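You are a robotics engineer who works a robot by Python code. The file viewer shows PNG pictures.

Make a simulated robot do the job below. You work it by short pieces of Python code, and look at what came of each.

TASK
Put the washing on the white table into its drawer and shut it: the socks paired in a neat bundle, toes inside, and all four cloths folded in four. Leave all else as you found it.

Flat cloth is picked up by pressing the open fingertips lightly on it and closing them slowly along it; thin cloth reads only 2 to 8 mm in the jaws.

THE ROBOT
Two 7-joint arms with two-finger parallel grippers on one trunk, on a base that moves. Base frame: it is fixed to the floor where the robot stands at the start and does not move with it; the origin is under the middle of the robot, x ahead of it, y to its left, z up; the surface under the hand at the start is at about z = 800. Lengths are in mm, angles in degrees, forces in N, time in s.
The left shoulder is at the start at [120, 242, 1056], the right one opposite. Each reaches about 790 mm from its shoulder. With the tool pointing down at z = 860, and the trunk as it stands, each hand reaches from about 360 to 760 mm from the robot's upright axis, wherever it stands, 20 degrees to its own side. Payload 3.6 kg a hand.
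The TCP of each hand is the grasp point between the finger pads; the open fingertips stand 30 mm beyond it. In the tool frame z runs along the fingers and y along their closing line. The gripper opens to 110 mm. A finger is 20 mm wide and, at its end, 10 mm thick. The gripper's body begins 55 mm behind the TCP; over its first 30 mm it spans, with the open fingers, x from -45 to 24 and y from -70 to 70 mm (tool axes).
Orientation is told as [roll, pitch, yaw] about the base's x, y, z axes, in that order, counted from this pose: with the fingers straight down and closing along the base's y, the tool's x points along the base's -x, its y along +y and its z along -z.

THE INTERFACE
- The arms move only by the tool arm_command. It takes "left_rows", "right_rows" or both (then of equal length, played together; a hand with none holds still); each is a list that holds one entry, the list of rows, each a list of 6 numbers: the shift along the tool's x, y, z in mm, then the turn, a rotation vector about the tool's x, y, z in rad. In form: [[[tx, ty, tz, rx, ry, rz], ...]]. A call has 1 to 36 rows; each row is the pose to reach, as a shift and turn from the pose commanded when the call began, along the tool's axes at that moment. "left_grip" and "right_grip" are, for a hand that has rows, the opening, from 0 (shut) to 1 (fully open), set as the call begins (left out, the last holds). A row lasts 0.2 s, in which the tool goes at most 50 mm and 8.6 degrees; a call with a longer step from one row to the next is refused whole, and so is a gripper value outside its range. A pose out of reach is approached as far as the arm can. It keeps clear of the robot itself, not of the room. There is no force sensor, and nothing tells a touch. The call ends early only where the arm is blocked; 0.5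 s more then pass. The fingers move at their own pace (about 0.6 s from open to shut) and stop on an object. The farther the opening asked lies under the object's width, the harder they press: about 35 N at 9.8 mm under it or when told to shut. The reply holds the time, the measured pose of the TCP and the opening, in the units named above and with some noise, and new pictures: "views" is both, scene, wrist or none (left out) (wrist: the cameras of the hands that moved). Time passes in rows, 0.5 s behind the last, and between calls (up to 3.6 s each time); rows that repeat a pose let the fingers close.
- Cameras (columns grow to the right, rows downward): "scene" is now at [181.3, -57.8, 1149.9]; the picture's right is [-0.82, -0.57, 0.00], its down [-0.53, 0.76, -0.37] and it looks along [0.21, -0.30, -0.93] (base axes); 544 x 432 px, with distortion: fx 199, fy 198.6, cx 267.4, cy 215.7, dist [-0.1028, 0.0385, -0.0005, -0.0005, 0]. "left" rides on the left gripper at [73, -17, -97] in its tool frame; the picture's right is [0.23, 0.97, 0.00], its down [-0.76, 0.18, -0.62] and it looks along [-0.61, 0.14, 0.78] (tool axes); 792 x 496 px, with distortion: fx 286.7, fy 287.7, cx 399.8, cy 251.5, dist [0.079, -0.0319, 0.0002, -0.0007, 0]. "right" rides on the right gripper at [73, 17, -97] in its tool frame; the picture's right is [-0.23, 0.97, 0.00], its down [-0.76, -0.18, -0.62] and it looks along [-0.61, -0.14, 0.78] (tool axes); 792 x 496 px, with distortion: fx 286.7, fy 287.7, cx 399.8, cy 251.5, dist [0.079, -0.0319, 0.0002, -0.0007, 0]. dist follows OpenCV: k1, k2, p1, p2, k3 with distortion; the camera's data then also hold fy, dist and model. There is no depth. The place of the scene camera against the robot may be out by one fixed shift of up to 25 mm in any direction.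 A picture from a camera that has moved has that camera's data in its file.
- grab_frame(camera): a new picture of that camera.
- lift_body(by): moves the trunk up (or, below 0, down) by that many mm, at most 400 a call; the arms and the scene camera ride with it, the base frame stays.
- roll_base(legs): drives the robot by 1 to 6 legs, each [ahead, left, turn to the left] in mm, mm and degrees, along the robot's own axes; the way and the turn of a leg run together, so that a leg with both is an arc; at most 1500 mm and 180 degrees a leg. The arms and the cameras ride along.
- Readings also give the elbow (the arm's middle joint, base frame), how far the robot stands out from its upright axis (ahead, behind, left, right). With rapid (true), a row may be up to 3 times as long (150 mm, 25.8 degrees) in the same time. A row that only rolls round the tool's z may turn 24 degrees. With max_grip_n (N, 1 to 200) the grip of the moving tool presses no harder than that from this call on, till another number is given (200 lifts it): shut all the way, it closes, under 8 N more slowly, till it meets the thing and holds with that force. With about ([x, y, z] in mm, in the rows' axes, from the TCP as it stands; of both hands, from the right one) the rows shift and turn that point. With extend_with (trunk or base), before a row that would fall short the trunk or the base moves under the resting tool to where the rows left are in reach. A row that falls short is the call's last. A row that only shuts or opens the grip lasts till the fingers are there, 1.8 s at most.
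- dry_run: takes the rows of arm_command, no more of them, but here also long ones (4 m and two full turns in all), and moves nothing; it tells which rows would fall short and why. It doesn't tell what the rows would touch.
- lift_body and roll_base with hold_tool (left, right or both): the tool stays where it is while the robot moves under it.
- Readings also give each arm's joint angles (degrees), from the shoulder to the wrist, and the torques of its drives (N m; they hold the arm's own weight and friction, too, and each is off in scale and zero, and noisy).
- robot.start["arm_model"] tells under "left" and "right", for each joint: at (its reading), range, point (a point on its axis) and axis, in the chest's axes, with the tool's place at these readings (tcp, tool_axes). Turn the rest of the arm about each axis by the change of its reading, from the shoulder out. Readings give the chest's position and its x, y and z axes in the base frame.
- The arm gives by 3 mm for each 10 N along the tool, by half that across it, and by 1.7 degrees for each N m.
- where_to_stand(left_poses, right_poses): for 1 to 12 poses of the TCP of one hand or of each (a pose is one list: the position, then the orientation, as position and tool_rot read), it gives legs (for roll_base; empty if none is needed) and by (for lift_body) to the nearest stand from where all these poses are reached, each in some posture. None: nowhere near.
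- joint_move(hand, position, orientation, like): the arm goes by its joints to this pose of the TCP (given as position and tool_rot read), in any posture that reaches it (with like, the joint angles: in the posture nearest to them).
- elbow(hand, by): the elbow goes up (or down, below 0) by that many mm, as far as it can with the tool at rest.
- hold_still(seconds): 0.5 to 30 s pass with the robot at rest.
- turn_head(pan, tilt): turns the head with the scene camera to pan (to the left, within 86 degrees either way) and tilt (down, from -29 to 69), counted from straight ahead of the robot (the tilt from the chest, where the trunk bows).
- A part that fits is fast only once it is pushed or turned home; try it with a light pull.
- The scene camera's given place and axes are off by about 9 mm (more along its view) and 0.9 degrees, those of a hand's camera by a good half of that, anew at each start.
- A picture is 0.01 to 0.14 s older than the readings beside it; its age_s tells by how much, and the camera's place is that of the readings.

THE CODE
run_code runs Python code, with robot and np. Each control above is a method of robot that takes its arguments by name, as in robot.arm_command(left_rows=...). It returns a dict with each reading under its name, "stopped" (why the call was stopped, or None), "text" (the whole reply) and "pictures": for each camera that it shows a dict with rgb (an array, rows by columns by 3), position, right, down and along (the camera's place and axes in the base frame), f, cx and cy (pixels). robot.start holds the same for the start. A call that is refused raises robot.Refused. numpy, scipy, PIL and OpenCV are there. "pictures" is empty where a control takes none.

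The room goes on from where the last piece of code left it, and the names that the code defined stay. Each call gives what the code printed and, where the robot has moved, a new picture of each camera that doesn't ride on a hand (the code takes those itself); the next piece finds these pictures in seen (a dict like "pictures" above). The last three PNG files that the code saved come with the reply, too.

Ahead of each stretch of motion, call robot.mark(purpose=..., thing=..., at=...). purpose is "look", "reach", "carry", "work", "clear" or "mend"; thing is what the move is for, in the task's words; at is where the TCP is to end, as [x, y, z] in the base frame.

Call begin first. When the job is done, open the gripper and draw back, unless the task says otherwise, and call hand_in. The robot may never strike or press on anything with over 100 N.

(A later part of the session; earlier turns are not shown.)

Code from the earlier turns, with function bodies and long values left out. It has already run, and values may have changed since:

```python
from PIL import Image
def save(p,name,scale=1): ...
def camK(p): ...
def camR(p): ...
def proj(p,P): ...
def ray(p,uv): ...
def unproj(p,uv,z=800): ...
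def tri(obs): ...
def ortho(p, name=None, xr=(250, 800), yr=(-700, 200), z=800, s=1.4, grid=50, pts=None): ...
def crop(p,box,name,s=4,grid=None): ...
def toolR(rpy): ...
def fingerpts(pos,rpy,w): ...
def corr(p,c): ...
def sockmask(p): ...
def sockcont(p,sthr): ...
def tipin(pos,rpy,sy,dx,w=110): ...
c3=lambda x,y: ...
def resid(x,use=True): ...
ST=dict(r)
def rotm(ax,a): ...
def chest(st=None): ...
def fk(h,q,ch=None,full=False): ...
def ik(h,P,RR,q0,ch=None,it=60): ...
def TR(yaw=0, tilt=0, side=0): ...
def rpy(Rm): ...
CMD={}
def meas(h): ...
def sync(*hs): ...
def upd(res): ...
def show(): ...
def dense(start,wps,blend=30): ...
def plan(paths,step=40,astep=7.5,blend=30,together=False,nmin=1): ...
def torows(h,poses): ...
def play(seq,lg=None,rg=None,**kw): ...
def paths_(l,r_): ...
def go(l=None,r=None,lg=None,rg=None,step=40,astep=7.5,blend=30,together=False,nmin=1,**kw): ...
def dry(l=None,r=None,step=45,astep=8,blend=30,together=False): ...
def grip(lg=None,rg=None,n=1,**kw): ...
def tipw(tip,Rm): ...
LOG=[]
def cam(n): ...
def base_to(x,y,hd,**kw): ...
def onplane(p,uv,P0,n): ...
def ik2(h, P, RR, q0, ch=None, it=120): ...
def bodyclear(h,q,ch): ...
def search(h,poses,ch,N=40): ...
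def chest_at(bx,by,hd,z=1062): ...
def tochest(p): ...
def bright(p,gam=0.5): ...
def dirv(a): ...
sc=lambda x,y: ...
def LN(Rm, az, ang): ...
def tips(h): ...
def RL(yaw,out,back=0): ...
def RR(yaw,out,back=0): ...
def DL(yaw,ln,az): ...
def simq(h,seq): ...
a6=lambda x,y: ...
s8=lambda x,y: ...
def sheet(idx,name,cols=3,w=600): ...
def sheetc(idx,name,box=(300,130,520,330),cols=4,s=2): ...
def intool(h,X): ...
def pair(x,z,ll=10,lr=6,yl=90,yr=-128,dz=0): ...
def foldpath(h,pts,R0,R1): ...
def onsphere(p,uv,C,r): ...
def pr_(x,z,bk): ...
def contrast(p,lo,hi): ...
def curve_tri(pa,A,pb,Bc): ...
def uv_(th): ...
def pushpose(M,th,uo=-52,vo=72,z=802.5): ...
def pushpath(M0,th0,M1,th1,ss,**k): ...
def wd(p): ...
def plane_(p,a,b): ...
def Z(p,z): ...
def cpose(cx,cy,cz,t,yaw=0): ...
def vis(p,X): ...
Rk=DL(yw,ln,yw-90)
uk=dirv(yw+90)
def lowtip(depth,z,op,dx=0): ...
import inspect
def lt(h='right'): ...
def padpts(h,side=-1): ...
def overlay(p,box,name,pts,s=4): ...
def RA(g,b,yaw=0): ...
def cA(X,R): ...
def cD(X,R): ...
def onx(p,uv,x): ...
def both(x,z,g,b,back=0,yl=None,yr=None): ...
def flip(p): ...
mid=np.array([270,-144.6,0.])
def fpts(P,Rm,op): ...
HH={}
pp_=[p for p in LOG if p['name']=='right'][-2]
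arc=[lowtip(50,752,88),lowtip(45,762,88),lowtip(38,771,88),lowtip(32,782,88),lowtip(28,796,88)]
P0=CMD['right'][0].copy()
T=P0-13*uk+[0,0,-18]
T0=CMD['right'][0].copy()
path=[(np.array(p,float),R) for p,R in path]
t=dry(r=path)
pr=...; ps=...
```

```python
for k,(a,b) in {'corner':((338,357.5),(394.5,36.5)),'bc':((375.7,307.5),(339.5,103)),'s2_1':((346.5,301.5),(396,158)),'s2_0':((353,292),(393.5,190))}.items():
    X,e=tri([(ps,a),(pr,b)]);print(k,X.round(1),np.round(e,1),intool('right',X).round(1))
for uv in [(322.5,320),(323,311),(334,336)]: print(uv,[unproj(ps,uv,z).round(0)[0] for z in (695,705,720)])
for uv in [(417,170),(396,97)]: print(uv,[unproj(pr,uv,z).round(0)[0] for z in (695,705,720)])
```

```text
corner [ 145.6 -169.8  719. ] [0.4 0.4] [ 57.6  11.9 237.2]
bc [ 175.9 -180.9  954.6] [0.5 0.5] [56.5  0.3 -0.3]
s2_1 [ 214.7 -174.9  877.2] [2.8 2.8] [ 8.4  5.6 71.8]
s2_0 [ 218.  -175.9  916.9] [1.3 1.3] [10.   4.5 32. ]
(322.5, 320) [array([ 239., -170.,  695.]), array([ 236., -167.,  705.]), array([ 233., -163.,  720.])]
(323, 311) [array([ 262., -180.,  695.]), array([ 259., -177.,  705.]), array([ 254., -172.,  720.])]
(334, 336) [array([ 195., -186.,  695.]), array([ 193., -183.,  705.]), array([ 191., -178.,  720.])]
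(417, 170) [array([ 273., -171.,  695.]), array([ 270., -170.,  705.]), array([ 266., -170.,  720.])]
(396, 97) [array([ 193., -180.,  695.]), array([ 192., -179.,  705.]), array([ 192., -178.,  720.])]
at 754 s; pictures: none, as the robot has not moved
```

```python
path=[((242,-180,932),TR(1,-2)),((241,-180,915),TR(1,-2)),((238,-184,893),TR(1,-2)),((234,-206,866),TR(1,-2)),((229,-262,840),TR(1,-2)),((227,-313,806),TR(1,-2)),((227,-343,772),TR(1,-2))]
path=[(np.array(p,float),R) for p,R in path]
print([wd(q) for q in path]); t=dry(r=path,step=18,blend=12)
if 'every row' in t:
    robot.mark(purpose='work',thing='brown checked cloth',at=[227,-343,772])
    go(r=path,step=[9,12,15,18,18,18,18],astep=3,blend=12)
    show()
    pr=cam('right'); save(pr,'r.png'); ps=cam('scene')
    ortho(pr,'o.png',(130,380),(-400,-100),674,3,20)
    crop(ps,(290,260,430,370),'c2.png',7,10)
```

```text
[261, 263, 264, 266, 275, 301, 330]
16 rows: every row is in reach
l [382.5 204.1 936.6] [ 0.3 10.4 85.2] w 25.9 d [ 2.5 -0.9  1.6] q [ 124.   41. -126.  109.  -90.   68.  -57.] el [ 225.  453. 1235.]
r [ 225.9 -345.1  769.5] [-0.3  1.8  0.9] w 2.9 d [-1.1 -2.1 -2.5] q [  59.   82.  -87.  125. -139.   76. -152.] el [  54. -524. 1102.]
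t 758.0 base [-90.9, 22.5, 0.2] chest [-25.2, 22.1, 1153.9] out [535.0, 324.0, 506.0, 612.0]
at 758 s; pictures: scene, r.png, o.png, c2.png
```

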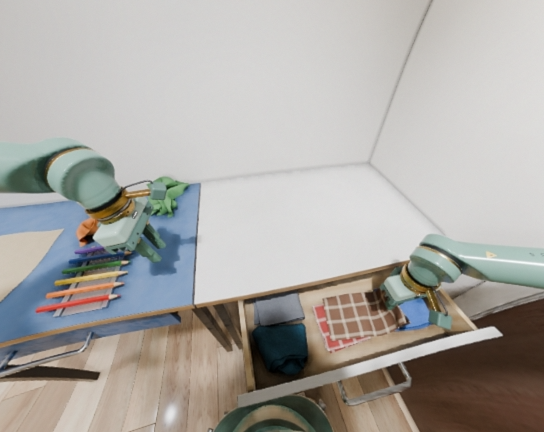

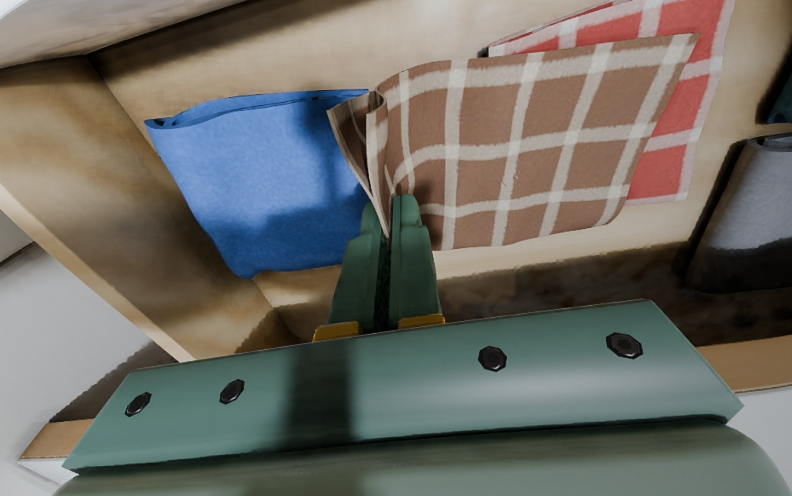

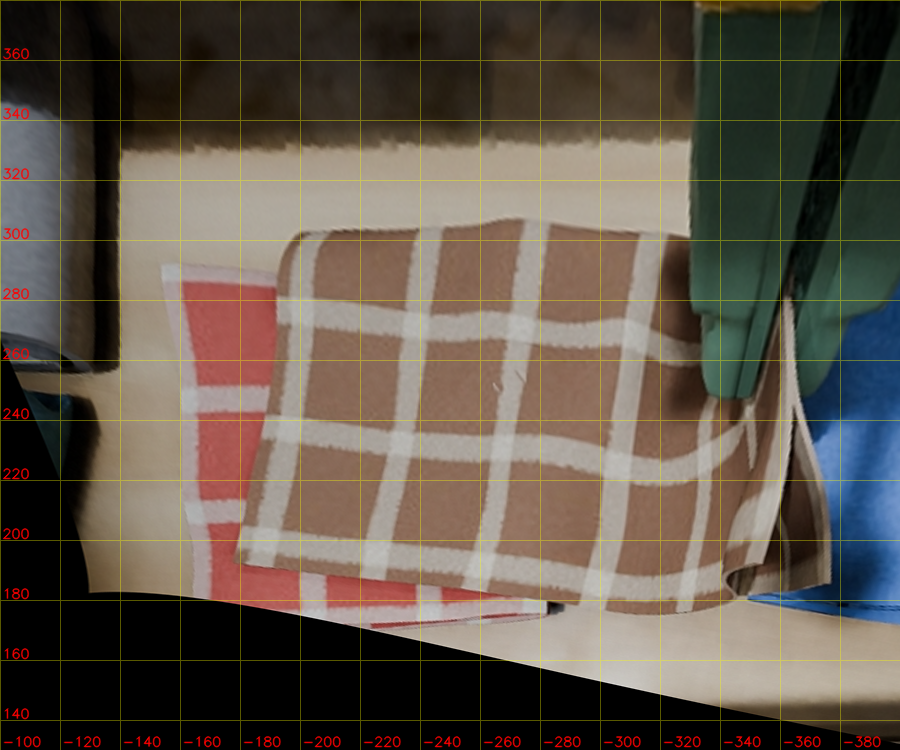

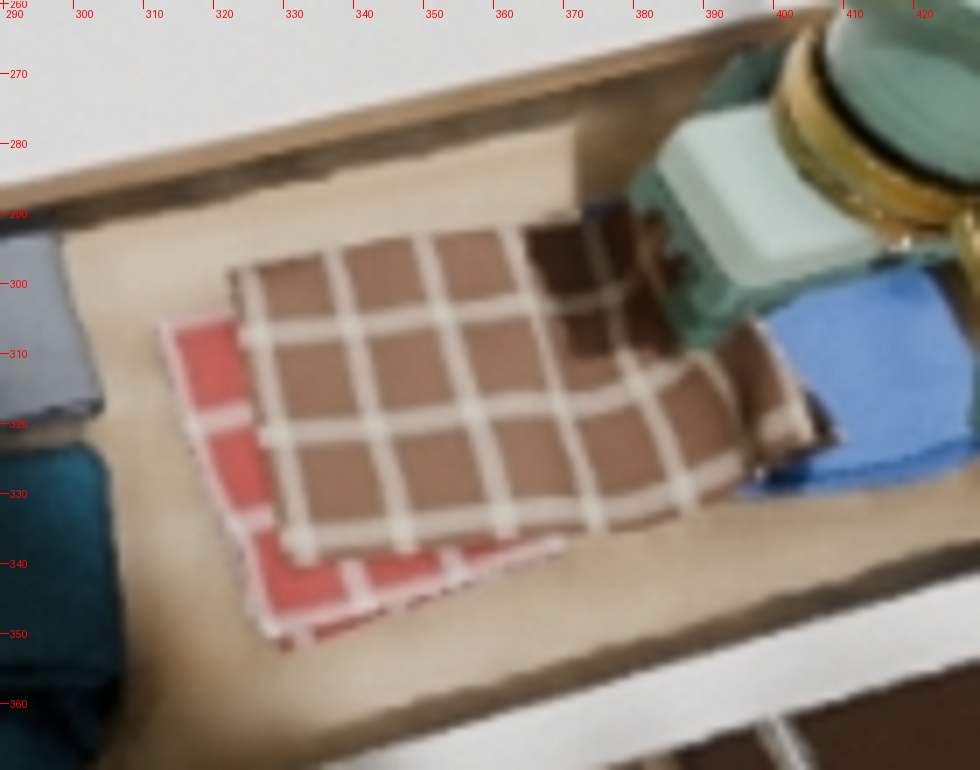

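```python
crop(pr,(560,0,760,250),'c1.png',5,10)
for uv in [(700,35),(652,133),(614,222)]: print(uv,unproj(pr,uv,673).round(1))
```

```text
(700, 35) [[ 194.  -176.6  673. ]]
(652, 133) [[ 240.9 -186.9  673. ]]
(614, 222) [[ 302.8 -194.8  673. ]]
at 758 s; pictures: c1.png
```

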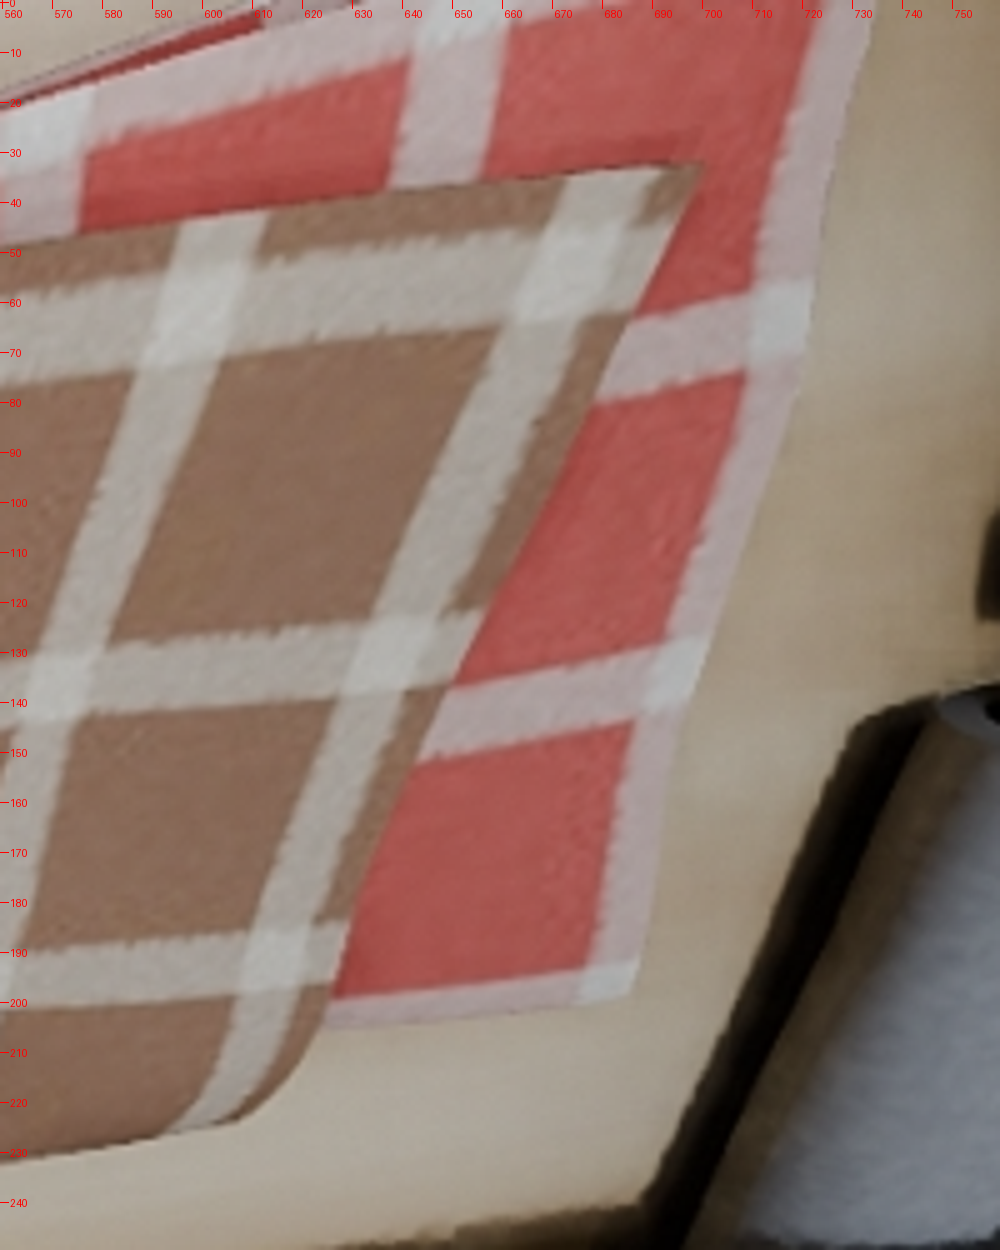

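```python
R1=LN(TR(-6.5,0),83.5,25)
fp=foldpath('right',[(227,-328,752),(229,-305,760),(233,-274,752),(237,-243,727),(239,-225,700)],CMD['right'][1],R1)
print([wd(q) for q in fp]);t=dry(r=fp)
if 'every row' in t:
    robot.mark(purpose='work',thing='brown checked cloth',at=fp[-1][0].tolist())
    go(r=fp,step=16,blend=15)
    show()
    pr=cam('right'); save(pr,'r.png'); ps=cam('scene')
    crop(pr,(220,40,520,320),'c1.png',4,20)
    ortho(pr,'o.png',(150,330),(-330,-150),680,5,20)
```

```text
[314, 303, 311, 338, 370]
5 rows: every row is in reach
l [382.9 204.1 936.4] [ 0.3 10.4 85.2] w 25.9 d [ 2.9 -0.9  1.4] q [ 124.   41. -126.  109.  -90.   68.  -57.] el [ 225.  453. 1235.]
r [ 240.3 -213.6  726.6] [-25.   -0.2  -6.4] w 2.9 d [-0.1 -1.2 -0.6] q [  76.   38. -114.  116. -161.  111. -119.] el [ 229. -390. 1031.]
t 760.8 base [-90.9, 22.5, 0.2] chest [-24.7, 22.2, 1153.7] out [536.0, 324.0, 506.0, 485.0]
at 761 s; pictures: scene, r.png, c1.png, o.png
```

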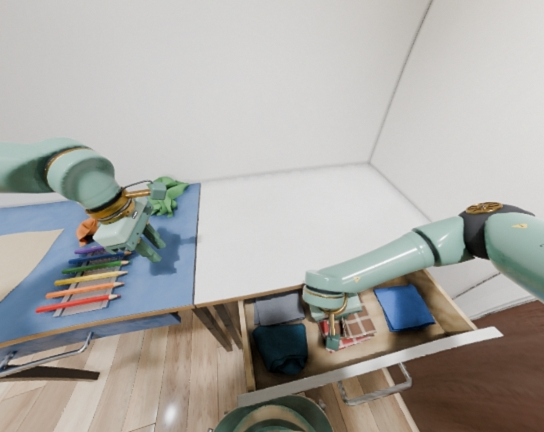

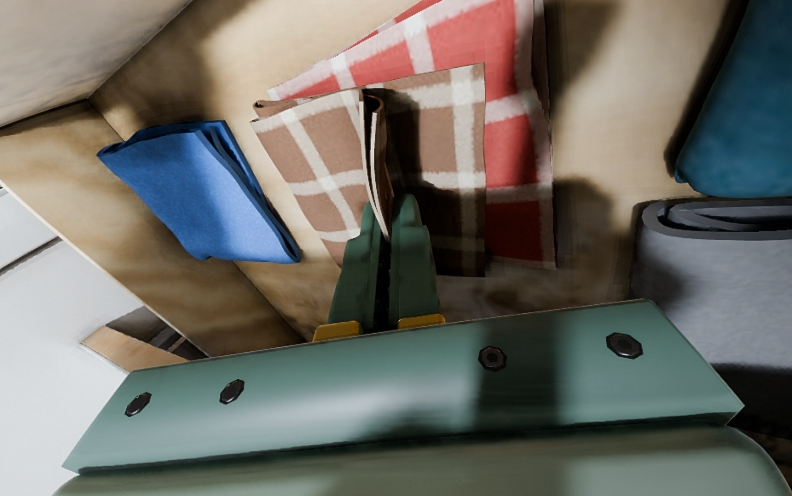

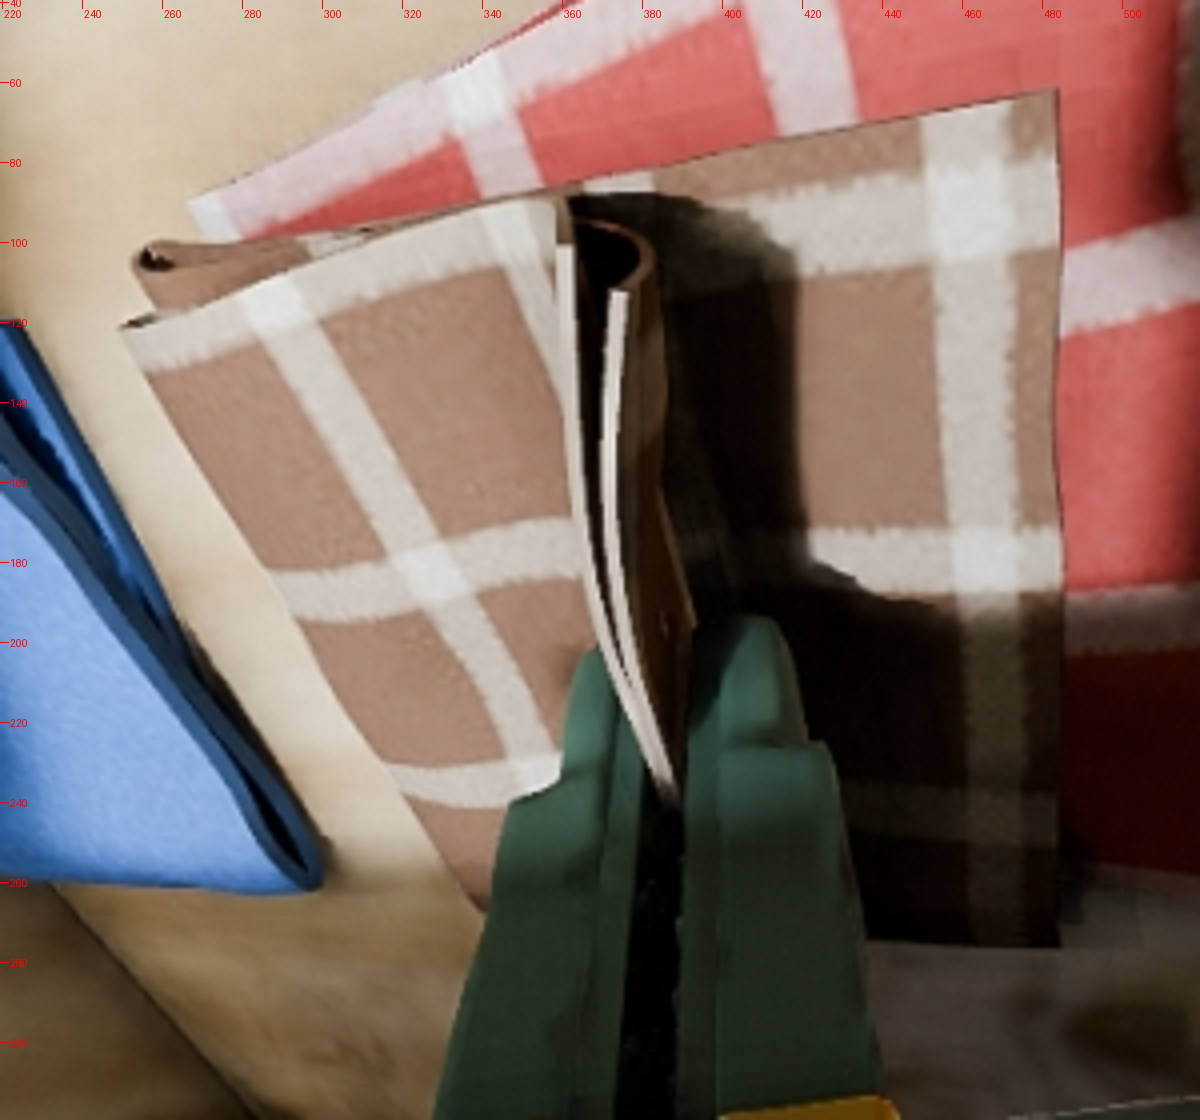

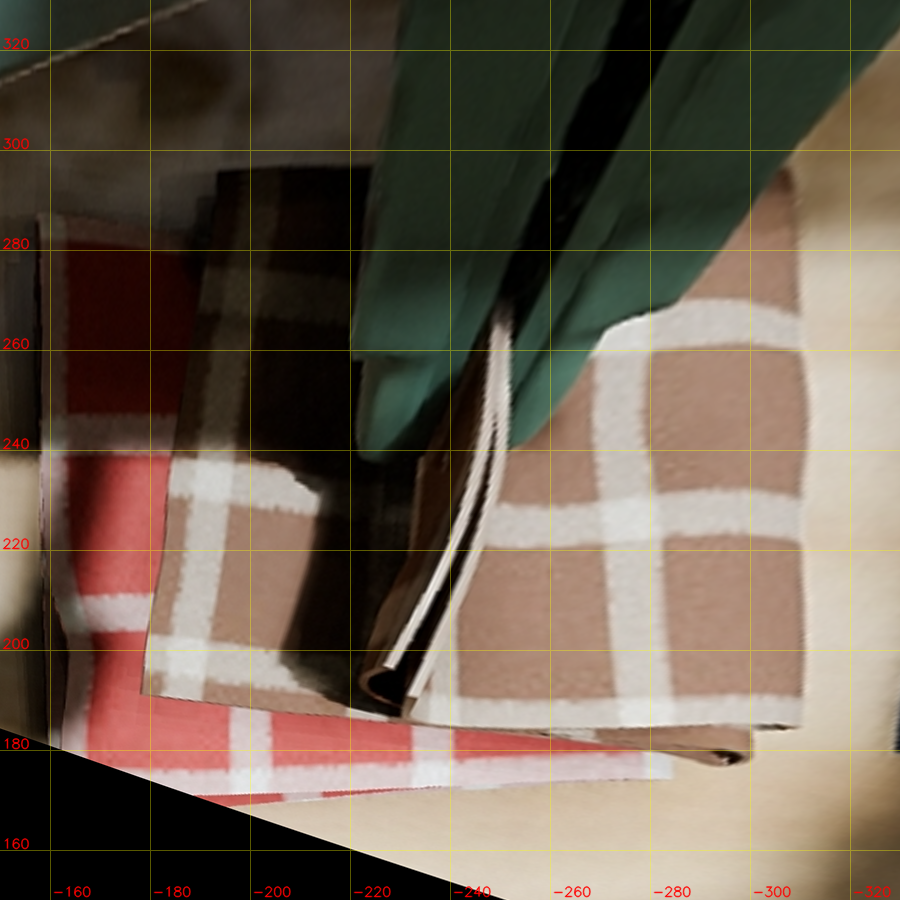

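```python
P,Rm=CMD['right'];P=P+[1,9,0]
go(r=[(P,Rm)],nmin=2)
robot.mark(purpose='clear',thing='brown checked cloth',at=(P-75*Rm[:,2]).tolist())
grip(rg=34,max_grip_n=100)
go(r=[(P-32*Rm[:,2],Rm),(P-62*Rm[:,2]+[-4,0,28],LN(TR(-6,-4),84,14))],step=25)
show()
pr=cam('right'); save(pr,'r.png'); ps=cam('scene')
ortho(pr,'o.png',(150,330),(-330,-150),682,5,20)
```

```text
l [382.7 204.3 936.3] [ 0.3 10.4 85.2] w 25.9 d [ 2.7 -0.7  1.3] q [ 124.   41. -126.  109.  -90.   68.  -57.] el [ 225.  453. 1235.]
r [ 242.3 -177.   810.1] [-14.    3.7  -6.8] w 33.8 d [ 1.9  0.4 -1.3] q [  87.   42. -110.  128. -144.  106. -117.] el [ 240. -407. 1086.]
t 763.8 base [-90.9, 22.5, 0.2] chest [-25.0, 22.3, 1153.8] out [535.0, 324.0, 506.0, 501.0]
at 764 s; pictures: scene, r.png, o.png
```

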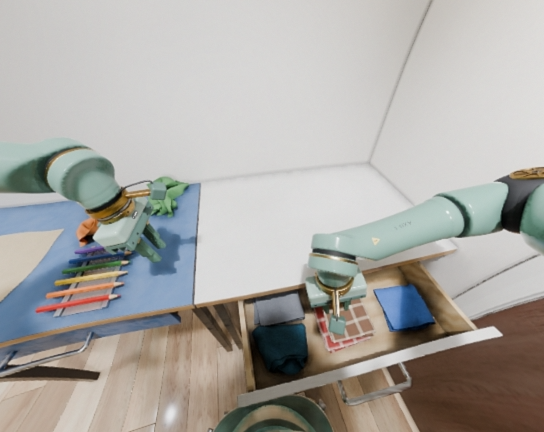

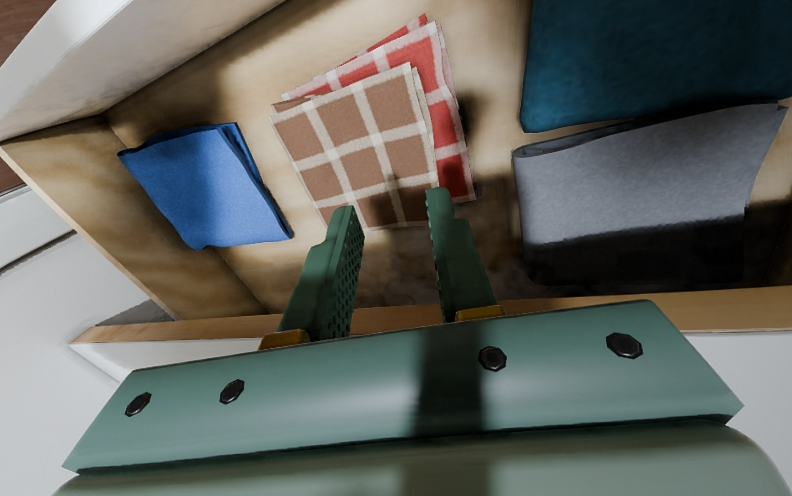

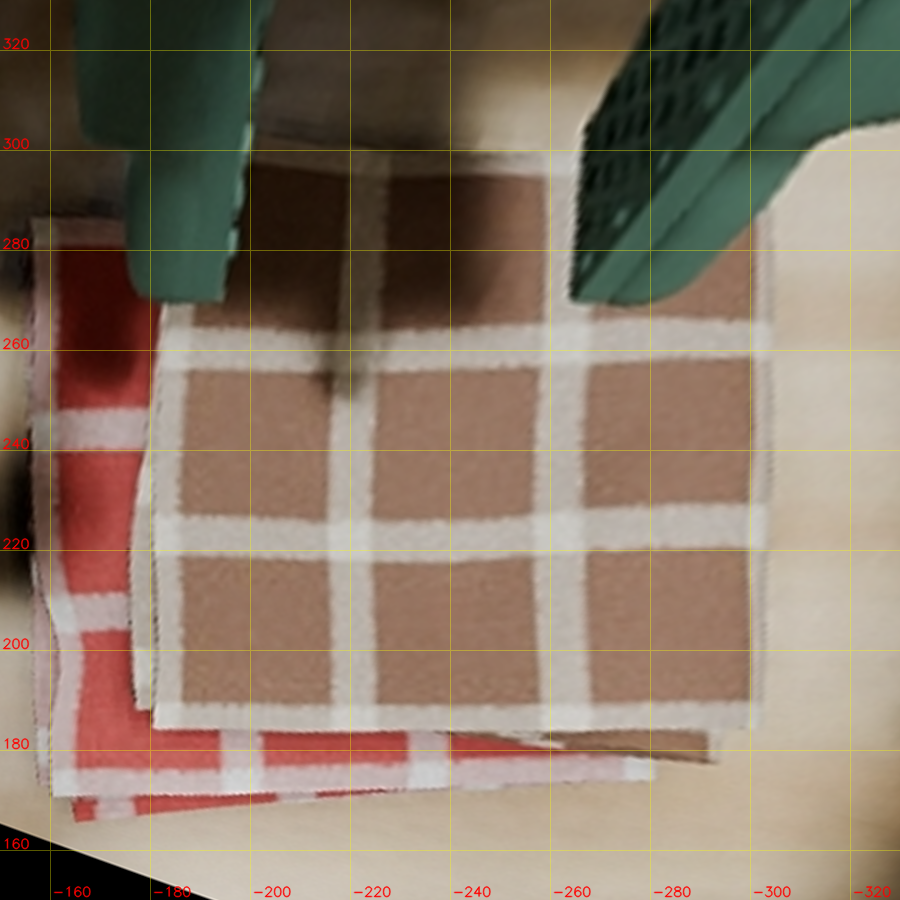

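```python
last=None
for p in LOG[:40]:
    s=p['st']
    if p['t']!=last:
        last=p['t'];print(p['t'],'R',np.round(s['right_position']),np.round(s['right_tool_rot']),s['right_grip_width'],np.round(s['right_joint angles']),s['robot x, y, heading'],np.round(s['chest position']))
print('min base x',min(p['st']['robot x, y, heading'][0] for p in LOG))
a=np.asarray(pr['rgb']).astype(float); b=dict(pr); b['rgb']=np.clip(255*(a/255)**0.6,0,255)
crop(b,(490,0,792,310),'c1.png',3,20); crop(b,(90,0,500,270),'c0.png',3,20)
a=np.asarray(ps['rgb']).astype(float); b=dict(ps); b['rgb']=np.clip(255*(a/255)**0.6,0,255)
crop(b,(230,250,510,420),'c2.png',4,20)
```

```text
66.7 R [ 448. -270.  959.] [ -0.   0. -40.] 59.2 [ 124.   46.  -95.  105. -115.  116. -135.] [-0.7, 71.1, -15.3] [ 100.   48. 1061.]
68.1 R [ 421. -181.  960.] [ -0.   0. -24.] 59.2 [ 124.   46.  -95.  105. -115.  116. -135.] [-105.6, 27.3, 0.5] [   2.   30. 1062.]
76.1 R [ 261. -255.  860.] [  -0.   15. -178.] 43.9 [  60.   68.  -91.  128. -160.   77.   48.] [-105.4, 27.8, 0.4] [ -63.   30. 1236.]
78.4 R [ 299. -244.  718.] [  -0.   15. -178.] 43.9 [  49.   51.  -92.   96. -161.   58.   51.] [-105.4, 27.8, 0.4] [ -63.   30. 1236.]
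79.8 R [ 235. -246.  719.] [  -0.   11. -178.] 44.0 [  48.   56.  -97.  106. -164.   61.   56.] [-105.5, 27.8, 0.4] [ -62.   30. 1236.]
82.3 R [  82. -254.  718.] [   0.   10. -178.] 44.1 [  71.   50. -129.  106. -162.   51.   78.] [-250.3, 24.0, 0.3] [-210.   26. 1237.]
84.9 R [ 228. -251.  951.] [   0.    0. -150.] 44.1 [ 106.   49. -120.  100. -110.   78.   -3.] [-249.9, 24.0, 0.4] [-212.   26. 1237.]
94.0 R [ 401. -331.  951.] [  0.   0. -80.] 44.1 [ 146.   65. -124.  110. -108.  107.  -94.] [-90.9, 22.5, 0.2] [  11.   22. 1063.]
96.0 R [ 401. -331.  951.] [ -0.   0. -80.] 44.1 [ 146.   65. -124.  110. -108.  107.  -94.] [-90.9, 22.5, 0.2] [  11.   22. 1064.]
100.9 R [ 401. -331.  951.] [ -0.   0. -80.] 44.1 [ 146.   65. -124.  110. -108.  107.  -94.] [-90.9, 22.5, 0.2] [  10.   22. 1064.]
105.3 R [ 401. -331.  951.] [ -0.   0. -80.] 44.1 [ 146.   65. -124.  110. -108.  107.  -94.] [-90.9, 22.5, 0.2] [  11.   22. 1064.]
109.2 R [ 401. -331.  950.] [ -0.   0. -80.] 44.1 [ 146.   65. -124.  110. -108.  107.  -94.] [-90.9, 22.5, 0.2] [  11.   22. 1062.]
115.2 R [ 401. -331.  951.] [ -0.   0. -80.] 44.1 [ 146.   65. -124.  110. -108.  107.  -94.] [-90.9, 22.5, 0.2] [  11.   22. 1062.]
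118.1 R [ 401. -331.  951.] [ -0.   0. -80.] 44.1 [ 146.   65. -124.  110. -108.  107.  -94.] [-90.9, 22.5, 0.2] [  10.   22. 1064.]
123.6 R [ 401. -331.  951.] [ -0.   0. -80.] 44.1 [ 146.   65. -124.  110. -108.  107.  -94.] [-90.9, 22.5, 0.2] [  10.   22. 1064.]
125.6 R [ 401. -331.  951.] [ -0.   0. -80.] 44.1 [ 146.   65. -124.  110. -108.  106.  -94.] [-90.9, 22.5, 0.2] [  11.   22. 1065.]
126.6 R [ 401. -331.  951.] [ -0.   0. -80.] 44.1 [ 146.   65. -124.  110. -108.  107.  -94.] [-90.9, 22.5, 0.2] [  11.   22. 1065.]
130.3 R [ 401. -331.  951.] [ -0.   0. -80.] 44.1 [ 146.   65. -124.  110. -108.  107.  -94.] [-90.9, 22.5, 0.2] [  11.   22. 1065.]
135.6 R [ 235. -208.  760.] [  8.   6. -20.] 32.0 [  92.   58. -126.  127. -134.   60.  -99.] [-90.9, 22.5, 0.2] [ -26.   21. 1154.]
140.7 R [ 224. -104.  805.] [-4.  4.  2.] 5.4 [ 100.   27. -124.  128. -131.   80. -100.] [-90.9, 22.5, 0.2] [ -27.   21. 1154.]
min base x -250.3
at 764 s; pictures: c1.png, c0.png, c2.png
```

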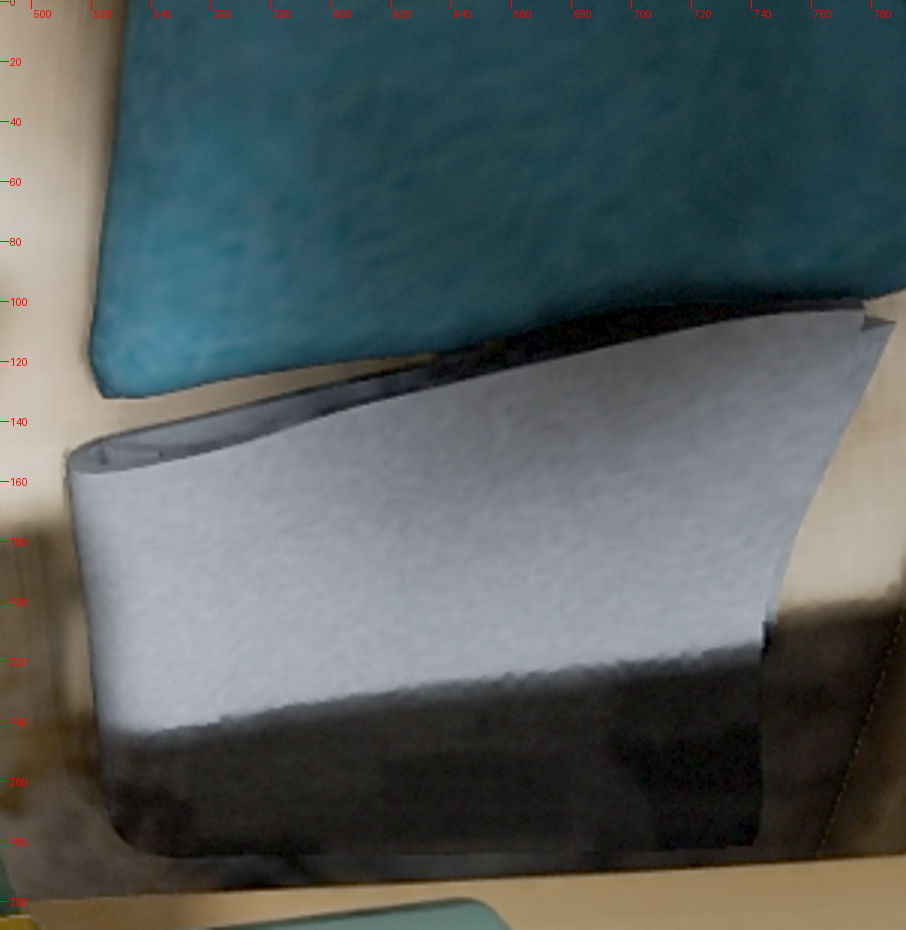

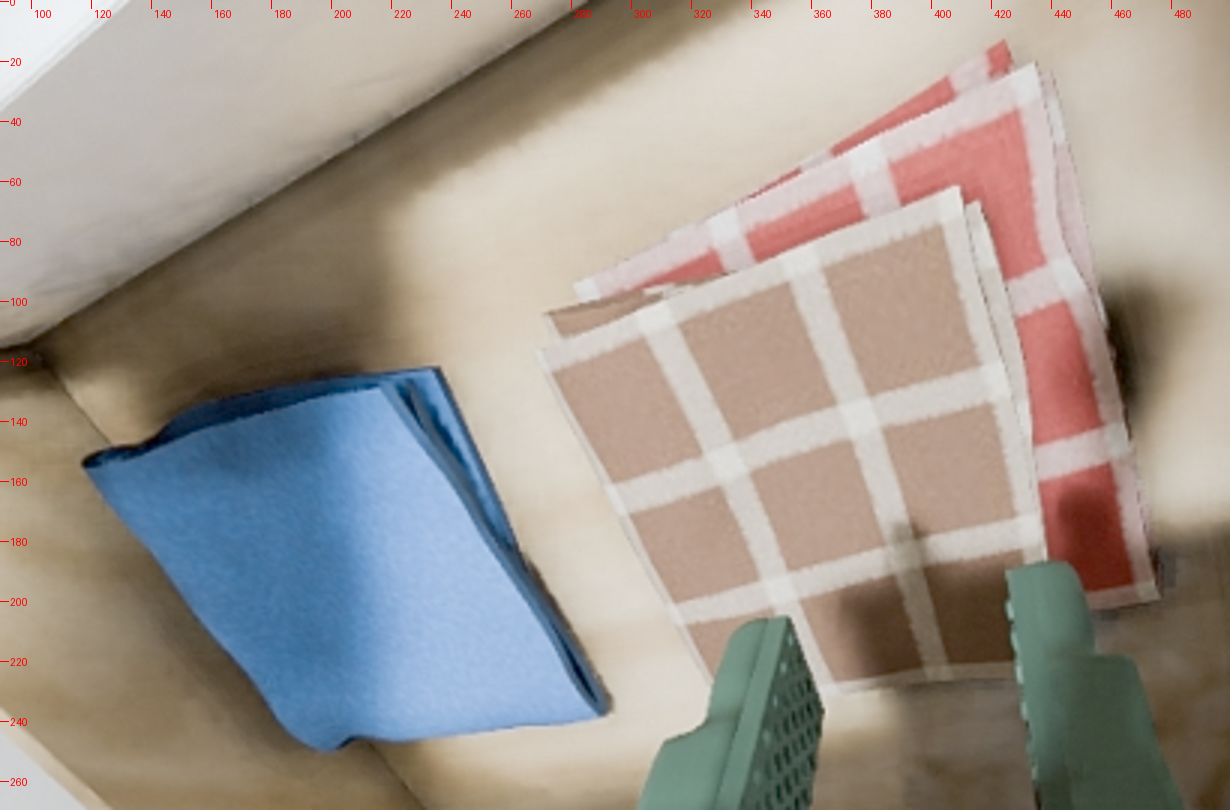

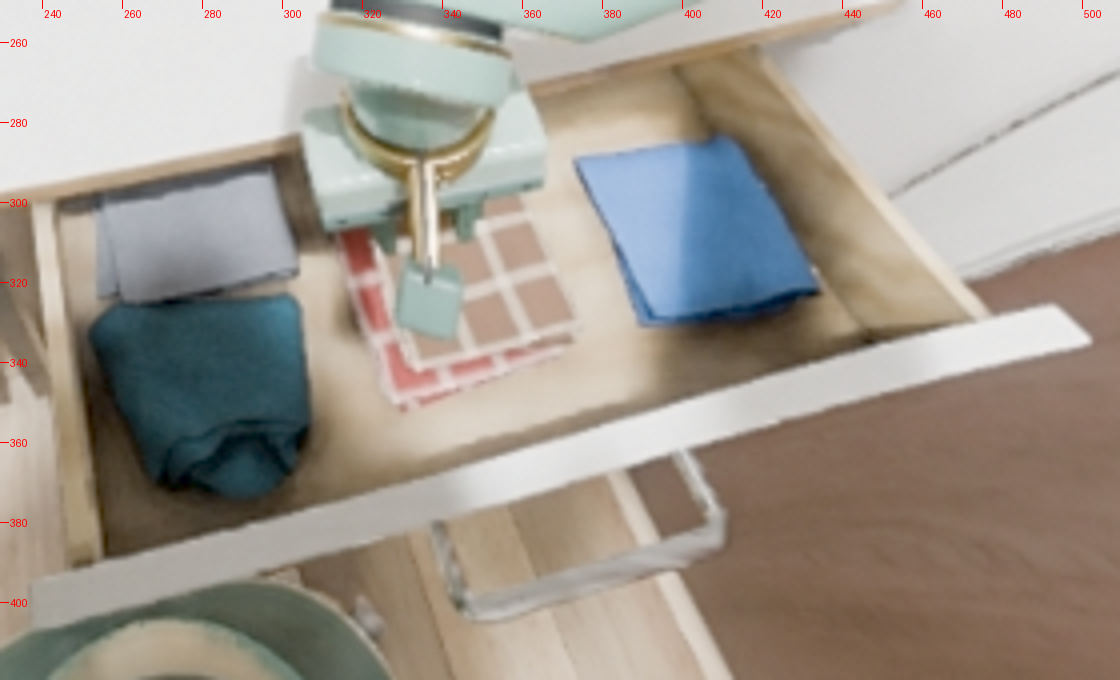

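```python
def gam(p,g=0.45):
    b=dict(p); b['rgb']=np.clip(255*(np.asarray(p['rgb']).astype(float)/255)**g,0,255); return b
q1=[p for p in LOG if p['name']=='right' and abs(p['t']-657.8)<0.3][-1]
q2=[p for p in LOG if p['name']=='right' and abs(p['t']-668.7)<0.3][-1]
crop(gam(q1),(420,0,620,220),'c0.png',4,20); crop(gam(q2),(460,0,792,320),'c1.png',3,20); crop(gam(ps,0.5),(245,312,320,385),'c2.png',11,10)
```

```text
at 764 s; pictures: c0.png, c1.png, c2.png
```

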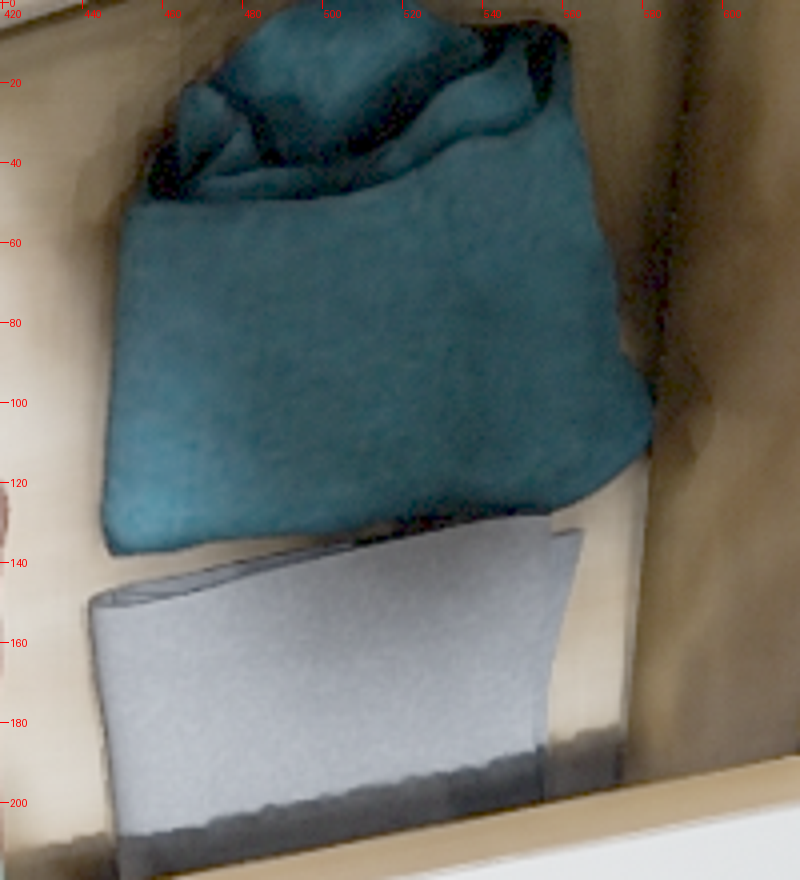

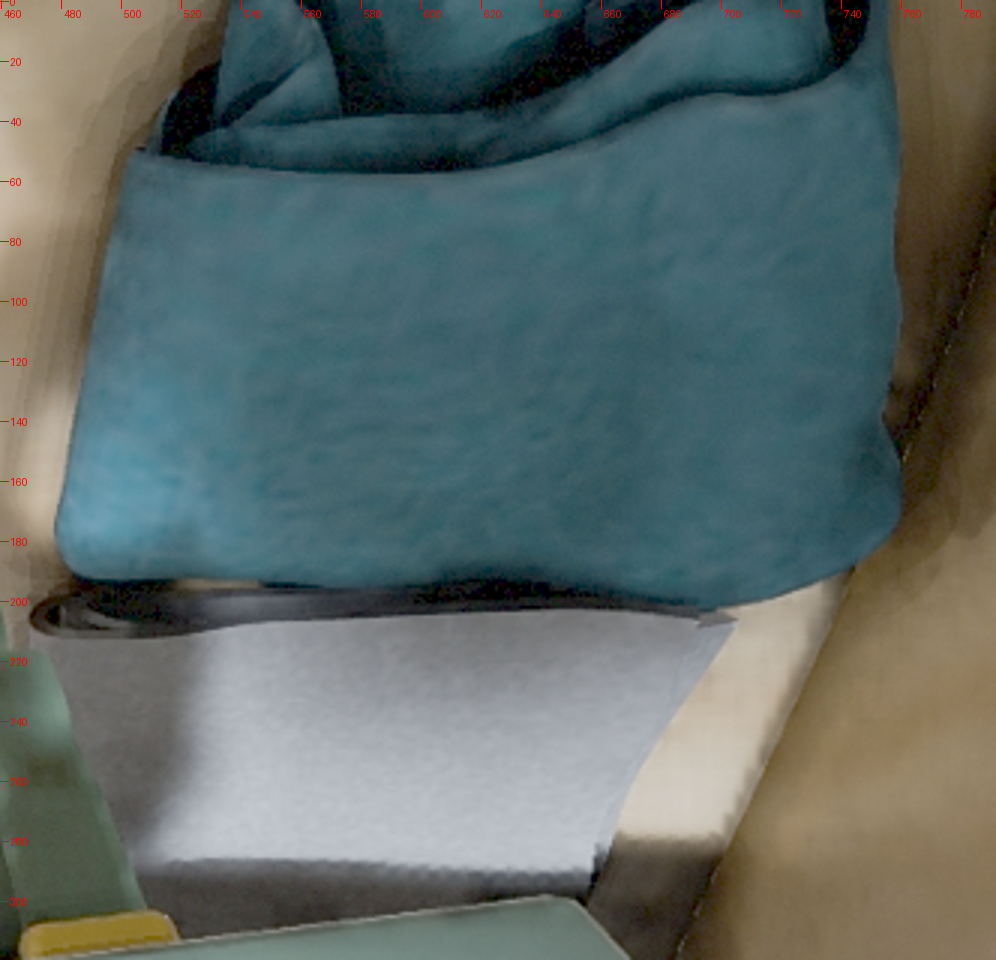

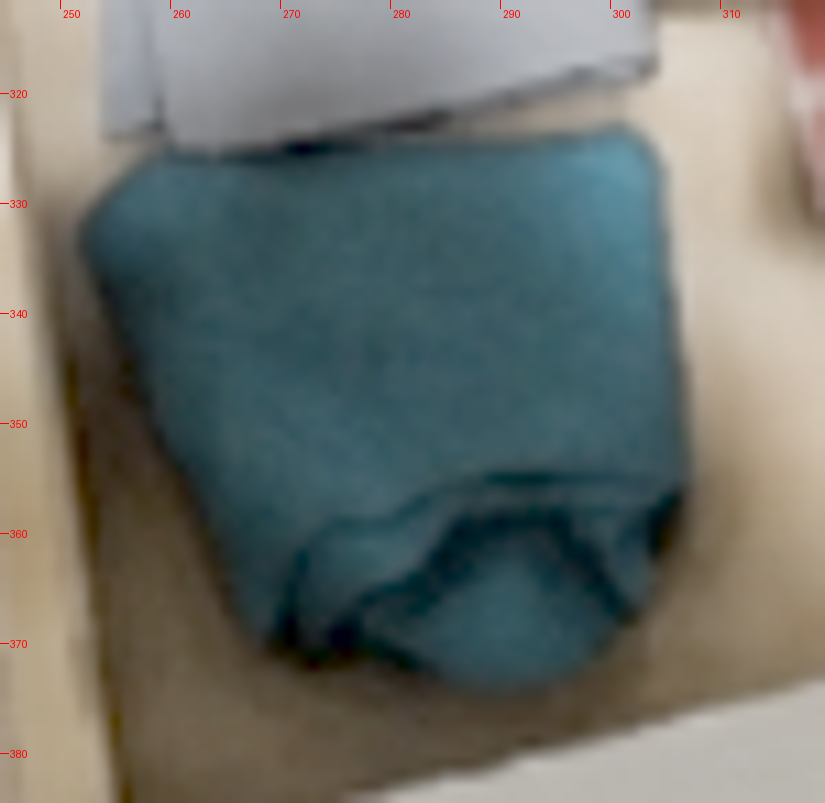

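```python
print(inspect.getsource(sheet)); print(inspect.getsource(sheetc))
for i,p in enumerate(LOG[:95]):
    s=p['st'];print(i,p['name'],p['t'],'L',np.round(s['left_position']),s['left_grip_width'],'R',np.round(s['right_position']),s['right_grip_width'])
import glob,os
print(sorted(glob.glob('*.png'),key=os.path.getmtime))
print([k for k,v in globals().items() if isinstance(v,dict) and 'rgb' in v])
Image.fromarray(np.asarray(robot.start['pictures']['scene']['rgb']).astype(np.uint8)).resize((1088,864),Image.BICUBIC).save('c0.png')
```

```text
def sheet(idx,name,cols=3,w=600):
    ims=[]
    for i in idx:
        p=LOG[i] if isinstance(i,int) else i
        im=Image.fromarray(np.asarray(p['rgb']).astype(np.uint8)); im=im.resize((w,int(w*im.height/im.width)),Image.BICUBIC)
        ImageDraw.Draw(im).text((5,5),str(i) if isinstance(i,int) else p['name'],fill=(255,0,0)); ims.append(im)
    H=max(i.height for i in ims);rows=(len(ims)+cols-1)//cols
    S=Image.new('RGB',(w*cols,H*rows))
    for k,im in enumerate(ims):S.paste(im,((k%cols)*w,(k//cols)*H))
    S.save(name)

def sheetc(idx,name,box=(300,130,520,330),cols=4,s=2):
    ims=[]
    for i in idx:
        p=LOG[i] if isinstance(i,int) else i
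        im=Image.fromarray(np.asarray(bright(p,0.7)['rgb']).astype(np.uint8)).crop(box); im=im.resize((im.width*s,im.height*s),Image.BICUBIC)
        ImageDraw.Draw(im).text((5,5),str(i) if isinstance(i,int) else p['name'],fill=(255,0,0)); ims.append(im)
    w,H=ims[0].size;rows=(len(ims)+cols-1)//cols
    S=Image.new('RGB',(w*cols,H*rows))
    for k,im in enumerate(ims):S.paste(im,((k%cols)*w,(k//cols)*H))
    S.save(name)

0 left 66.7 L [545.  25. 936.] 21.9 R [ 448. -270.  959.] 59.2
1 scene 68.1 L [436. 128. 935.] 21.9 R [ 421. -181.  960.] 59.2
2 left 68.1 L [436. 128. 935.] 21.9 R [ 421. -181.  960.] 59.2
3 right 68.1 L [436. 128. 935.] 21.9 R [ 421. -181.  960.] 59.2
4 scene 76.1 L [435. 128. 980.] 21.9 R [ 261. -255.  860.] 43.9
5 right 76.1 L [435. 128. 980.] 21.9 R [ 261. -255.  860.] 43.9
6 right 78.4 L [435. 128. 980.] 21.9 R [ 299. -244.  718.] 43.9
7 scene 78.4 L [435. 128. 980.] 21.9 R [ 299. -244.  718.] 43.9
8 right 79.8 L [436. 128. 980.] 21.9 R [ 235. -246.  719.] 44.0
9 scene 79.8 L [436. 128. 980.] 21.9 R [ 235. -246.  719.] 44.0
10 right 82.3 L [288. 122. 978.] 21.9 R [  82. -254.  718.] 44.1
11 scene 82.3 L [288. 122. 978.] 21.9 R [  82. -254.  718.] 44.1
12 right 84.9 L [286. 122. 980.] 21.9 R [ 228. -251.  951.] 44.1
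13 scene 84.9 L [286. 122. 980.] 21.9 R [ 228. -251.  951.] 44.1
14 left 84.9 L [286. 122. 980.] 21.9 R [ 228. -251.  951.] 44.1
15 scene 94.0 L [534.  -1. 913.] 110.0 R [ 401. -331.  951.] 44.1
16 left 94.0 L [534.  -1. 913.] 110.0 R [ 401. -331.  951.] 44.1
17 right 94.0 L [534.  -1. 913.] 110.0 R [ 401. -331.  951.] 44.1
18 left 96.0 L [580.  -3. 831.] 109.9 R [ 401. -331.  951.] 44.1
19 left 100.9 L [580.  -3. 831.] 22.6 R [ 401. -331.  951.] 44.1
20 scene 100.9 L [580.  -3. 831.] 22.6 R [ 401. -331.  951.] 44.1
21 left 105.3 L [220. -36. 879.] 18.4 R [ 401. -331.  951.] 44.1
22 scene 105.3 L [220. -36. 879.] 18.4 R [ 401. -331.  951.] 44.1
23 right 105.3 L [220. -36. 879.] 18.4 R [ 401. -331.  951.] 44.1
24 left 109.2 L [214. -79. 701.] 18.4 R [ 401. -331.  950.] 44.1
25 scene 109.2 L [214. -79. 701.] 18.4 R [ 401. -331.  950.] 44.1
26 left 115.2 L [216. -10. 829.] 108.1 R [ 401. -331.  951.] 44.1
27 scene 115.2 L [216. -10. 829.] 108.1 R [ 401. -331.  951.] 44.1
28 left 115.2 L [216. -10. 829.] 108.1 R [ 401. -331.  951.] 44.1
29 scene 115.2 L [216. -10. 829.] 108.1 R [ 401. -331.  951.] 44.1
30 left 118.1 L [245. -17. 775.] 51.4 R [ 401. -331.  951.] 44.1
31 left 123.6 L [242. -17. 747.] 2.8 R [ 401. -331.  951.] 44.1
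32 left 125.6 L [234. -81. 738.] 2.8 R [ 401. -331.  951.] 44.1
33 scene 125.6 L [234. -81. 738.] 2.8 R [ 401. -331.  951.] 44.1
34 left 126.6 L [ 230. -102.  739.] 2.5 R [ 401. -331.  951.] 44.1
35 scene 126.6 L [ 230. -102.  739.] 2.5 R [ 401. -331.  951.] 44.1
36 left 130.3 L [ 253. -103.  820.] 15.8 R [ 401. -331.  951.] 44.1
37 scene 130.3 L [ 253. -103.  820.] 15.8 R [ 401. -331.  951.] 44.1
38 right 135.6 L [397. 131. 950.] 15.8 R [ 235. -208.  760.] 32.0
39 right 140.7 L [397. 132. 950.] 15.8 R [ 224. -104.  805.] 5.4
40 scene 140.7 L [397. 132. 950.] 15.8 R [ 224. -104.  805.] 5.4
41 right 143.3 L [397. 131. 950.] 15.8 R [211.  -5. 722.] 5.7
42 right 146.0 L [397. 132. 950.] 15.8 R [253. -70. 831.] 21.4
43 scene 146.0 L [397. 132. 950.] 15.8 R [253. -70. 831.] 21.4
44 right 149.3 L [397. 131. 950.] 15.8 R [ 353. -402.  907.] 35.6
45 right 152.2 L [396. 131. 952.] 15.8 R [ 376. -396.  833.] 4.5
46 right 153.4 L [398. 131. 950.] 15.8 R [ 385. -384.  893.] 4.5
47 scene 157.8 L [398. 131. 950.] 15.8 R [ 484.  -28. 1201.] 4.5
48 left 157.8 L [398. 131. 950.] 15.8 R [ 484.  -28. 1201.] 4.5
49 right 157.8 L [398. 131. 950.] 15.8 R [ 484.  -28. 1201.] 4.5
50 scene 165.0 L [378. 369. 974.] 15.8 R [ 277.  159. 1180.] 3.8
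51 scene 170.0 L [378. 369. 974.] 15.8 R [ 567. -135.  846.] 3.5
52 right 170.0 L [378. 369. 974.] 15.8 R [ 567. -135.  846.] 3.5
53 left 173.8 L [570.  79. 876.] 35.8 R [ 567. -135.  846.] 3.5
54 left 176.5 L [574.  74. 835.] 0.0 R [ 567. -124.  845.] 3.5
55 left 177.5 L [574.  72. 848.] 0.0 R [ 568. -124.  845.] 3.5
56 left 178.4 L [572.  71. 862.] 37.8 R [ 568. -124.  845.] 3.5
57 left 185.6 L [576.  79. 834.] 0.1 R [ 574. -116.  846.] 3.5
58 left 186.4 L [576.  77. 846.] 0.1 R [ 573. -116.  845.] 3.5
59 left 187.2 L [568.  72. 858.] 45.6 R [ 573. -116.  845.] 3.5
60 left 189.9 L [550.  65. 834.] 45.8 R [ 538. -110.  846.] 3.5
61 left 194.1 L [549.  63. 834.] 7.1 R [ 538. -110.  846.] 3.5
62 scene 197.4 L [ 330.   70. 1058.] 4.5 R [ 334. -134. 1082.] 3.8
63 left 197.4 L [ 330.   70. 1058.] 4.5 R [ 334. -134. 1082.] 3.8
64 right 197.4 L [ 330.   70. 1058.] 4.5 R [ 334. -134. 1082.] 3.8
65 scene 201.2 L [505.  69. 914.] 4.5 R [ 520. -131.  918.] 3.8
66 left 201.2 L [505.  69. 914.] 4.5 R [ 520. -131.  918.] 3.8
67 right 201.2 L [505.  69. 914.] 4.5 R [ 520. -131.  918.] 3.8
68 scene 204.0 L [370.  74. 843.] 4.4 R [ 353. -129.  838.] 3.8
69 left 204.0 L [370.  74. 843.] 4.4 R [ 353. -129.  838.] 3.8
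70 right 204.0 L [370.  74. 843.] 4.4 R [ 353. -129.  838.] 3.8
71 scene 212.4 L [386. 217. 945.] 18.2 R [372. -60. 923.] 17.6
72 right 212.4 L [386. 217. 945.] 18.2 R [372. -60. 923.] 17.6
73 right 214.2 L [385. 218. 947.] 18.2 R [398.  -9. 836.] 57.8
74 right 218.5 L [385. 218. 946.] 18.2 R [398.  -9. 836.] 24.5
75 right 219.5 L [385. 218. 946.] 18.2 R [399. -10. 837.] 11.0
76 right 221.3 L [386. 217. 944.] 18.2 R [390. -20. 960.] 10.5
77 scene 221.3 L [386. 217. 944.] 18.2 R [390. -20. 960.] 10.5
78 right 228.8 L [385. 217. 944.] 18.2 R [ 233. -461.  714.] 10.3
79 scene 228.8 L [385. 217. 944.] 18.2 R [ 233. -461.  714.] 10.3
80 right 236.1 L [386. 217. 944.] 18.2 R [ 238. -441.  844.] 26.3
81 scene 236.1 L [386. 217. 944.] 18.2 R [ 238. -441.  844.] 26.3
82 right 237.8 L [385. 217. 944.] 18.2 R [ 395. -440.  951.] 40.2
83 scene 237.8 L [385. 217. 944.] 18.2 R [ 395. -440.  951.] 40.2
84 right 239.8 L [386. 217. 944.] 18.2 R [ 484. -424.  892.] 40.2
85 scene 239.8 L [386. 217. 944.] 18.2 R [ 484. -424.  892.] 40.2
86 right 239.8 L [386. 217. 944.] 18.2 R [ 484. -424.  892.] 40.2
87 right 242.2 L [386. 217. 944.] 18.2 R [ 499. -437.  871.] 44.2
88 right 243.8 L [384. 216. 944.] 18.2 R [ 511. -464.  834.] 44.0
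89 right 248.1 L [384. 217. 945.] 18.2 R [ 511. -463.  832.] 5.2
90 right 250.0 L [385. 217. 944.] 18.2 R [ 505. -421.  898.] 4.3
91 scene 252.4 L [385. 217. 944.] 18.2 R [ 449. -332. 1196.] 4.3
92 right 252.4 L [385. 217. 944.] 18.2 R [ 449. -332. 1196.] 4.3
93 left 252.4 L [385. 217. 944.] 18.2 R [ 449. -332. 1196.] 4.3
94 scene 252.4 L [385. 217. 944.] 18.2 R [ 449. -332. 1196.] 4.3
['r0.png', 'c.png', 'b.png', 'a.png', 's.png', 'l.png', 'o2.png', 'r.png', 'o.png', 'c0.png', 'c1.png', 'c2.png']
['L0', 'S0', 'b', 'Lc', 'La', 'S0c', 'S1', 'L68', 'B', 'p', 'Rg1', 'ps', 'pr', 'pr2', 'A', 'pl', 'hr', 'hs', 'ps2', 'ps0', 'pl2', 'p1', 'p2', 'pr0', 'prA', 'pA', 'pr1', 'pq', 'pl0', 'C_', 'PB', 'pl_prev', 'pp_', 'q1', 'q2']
at 764 s; pictures: c0.png
```

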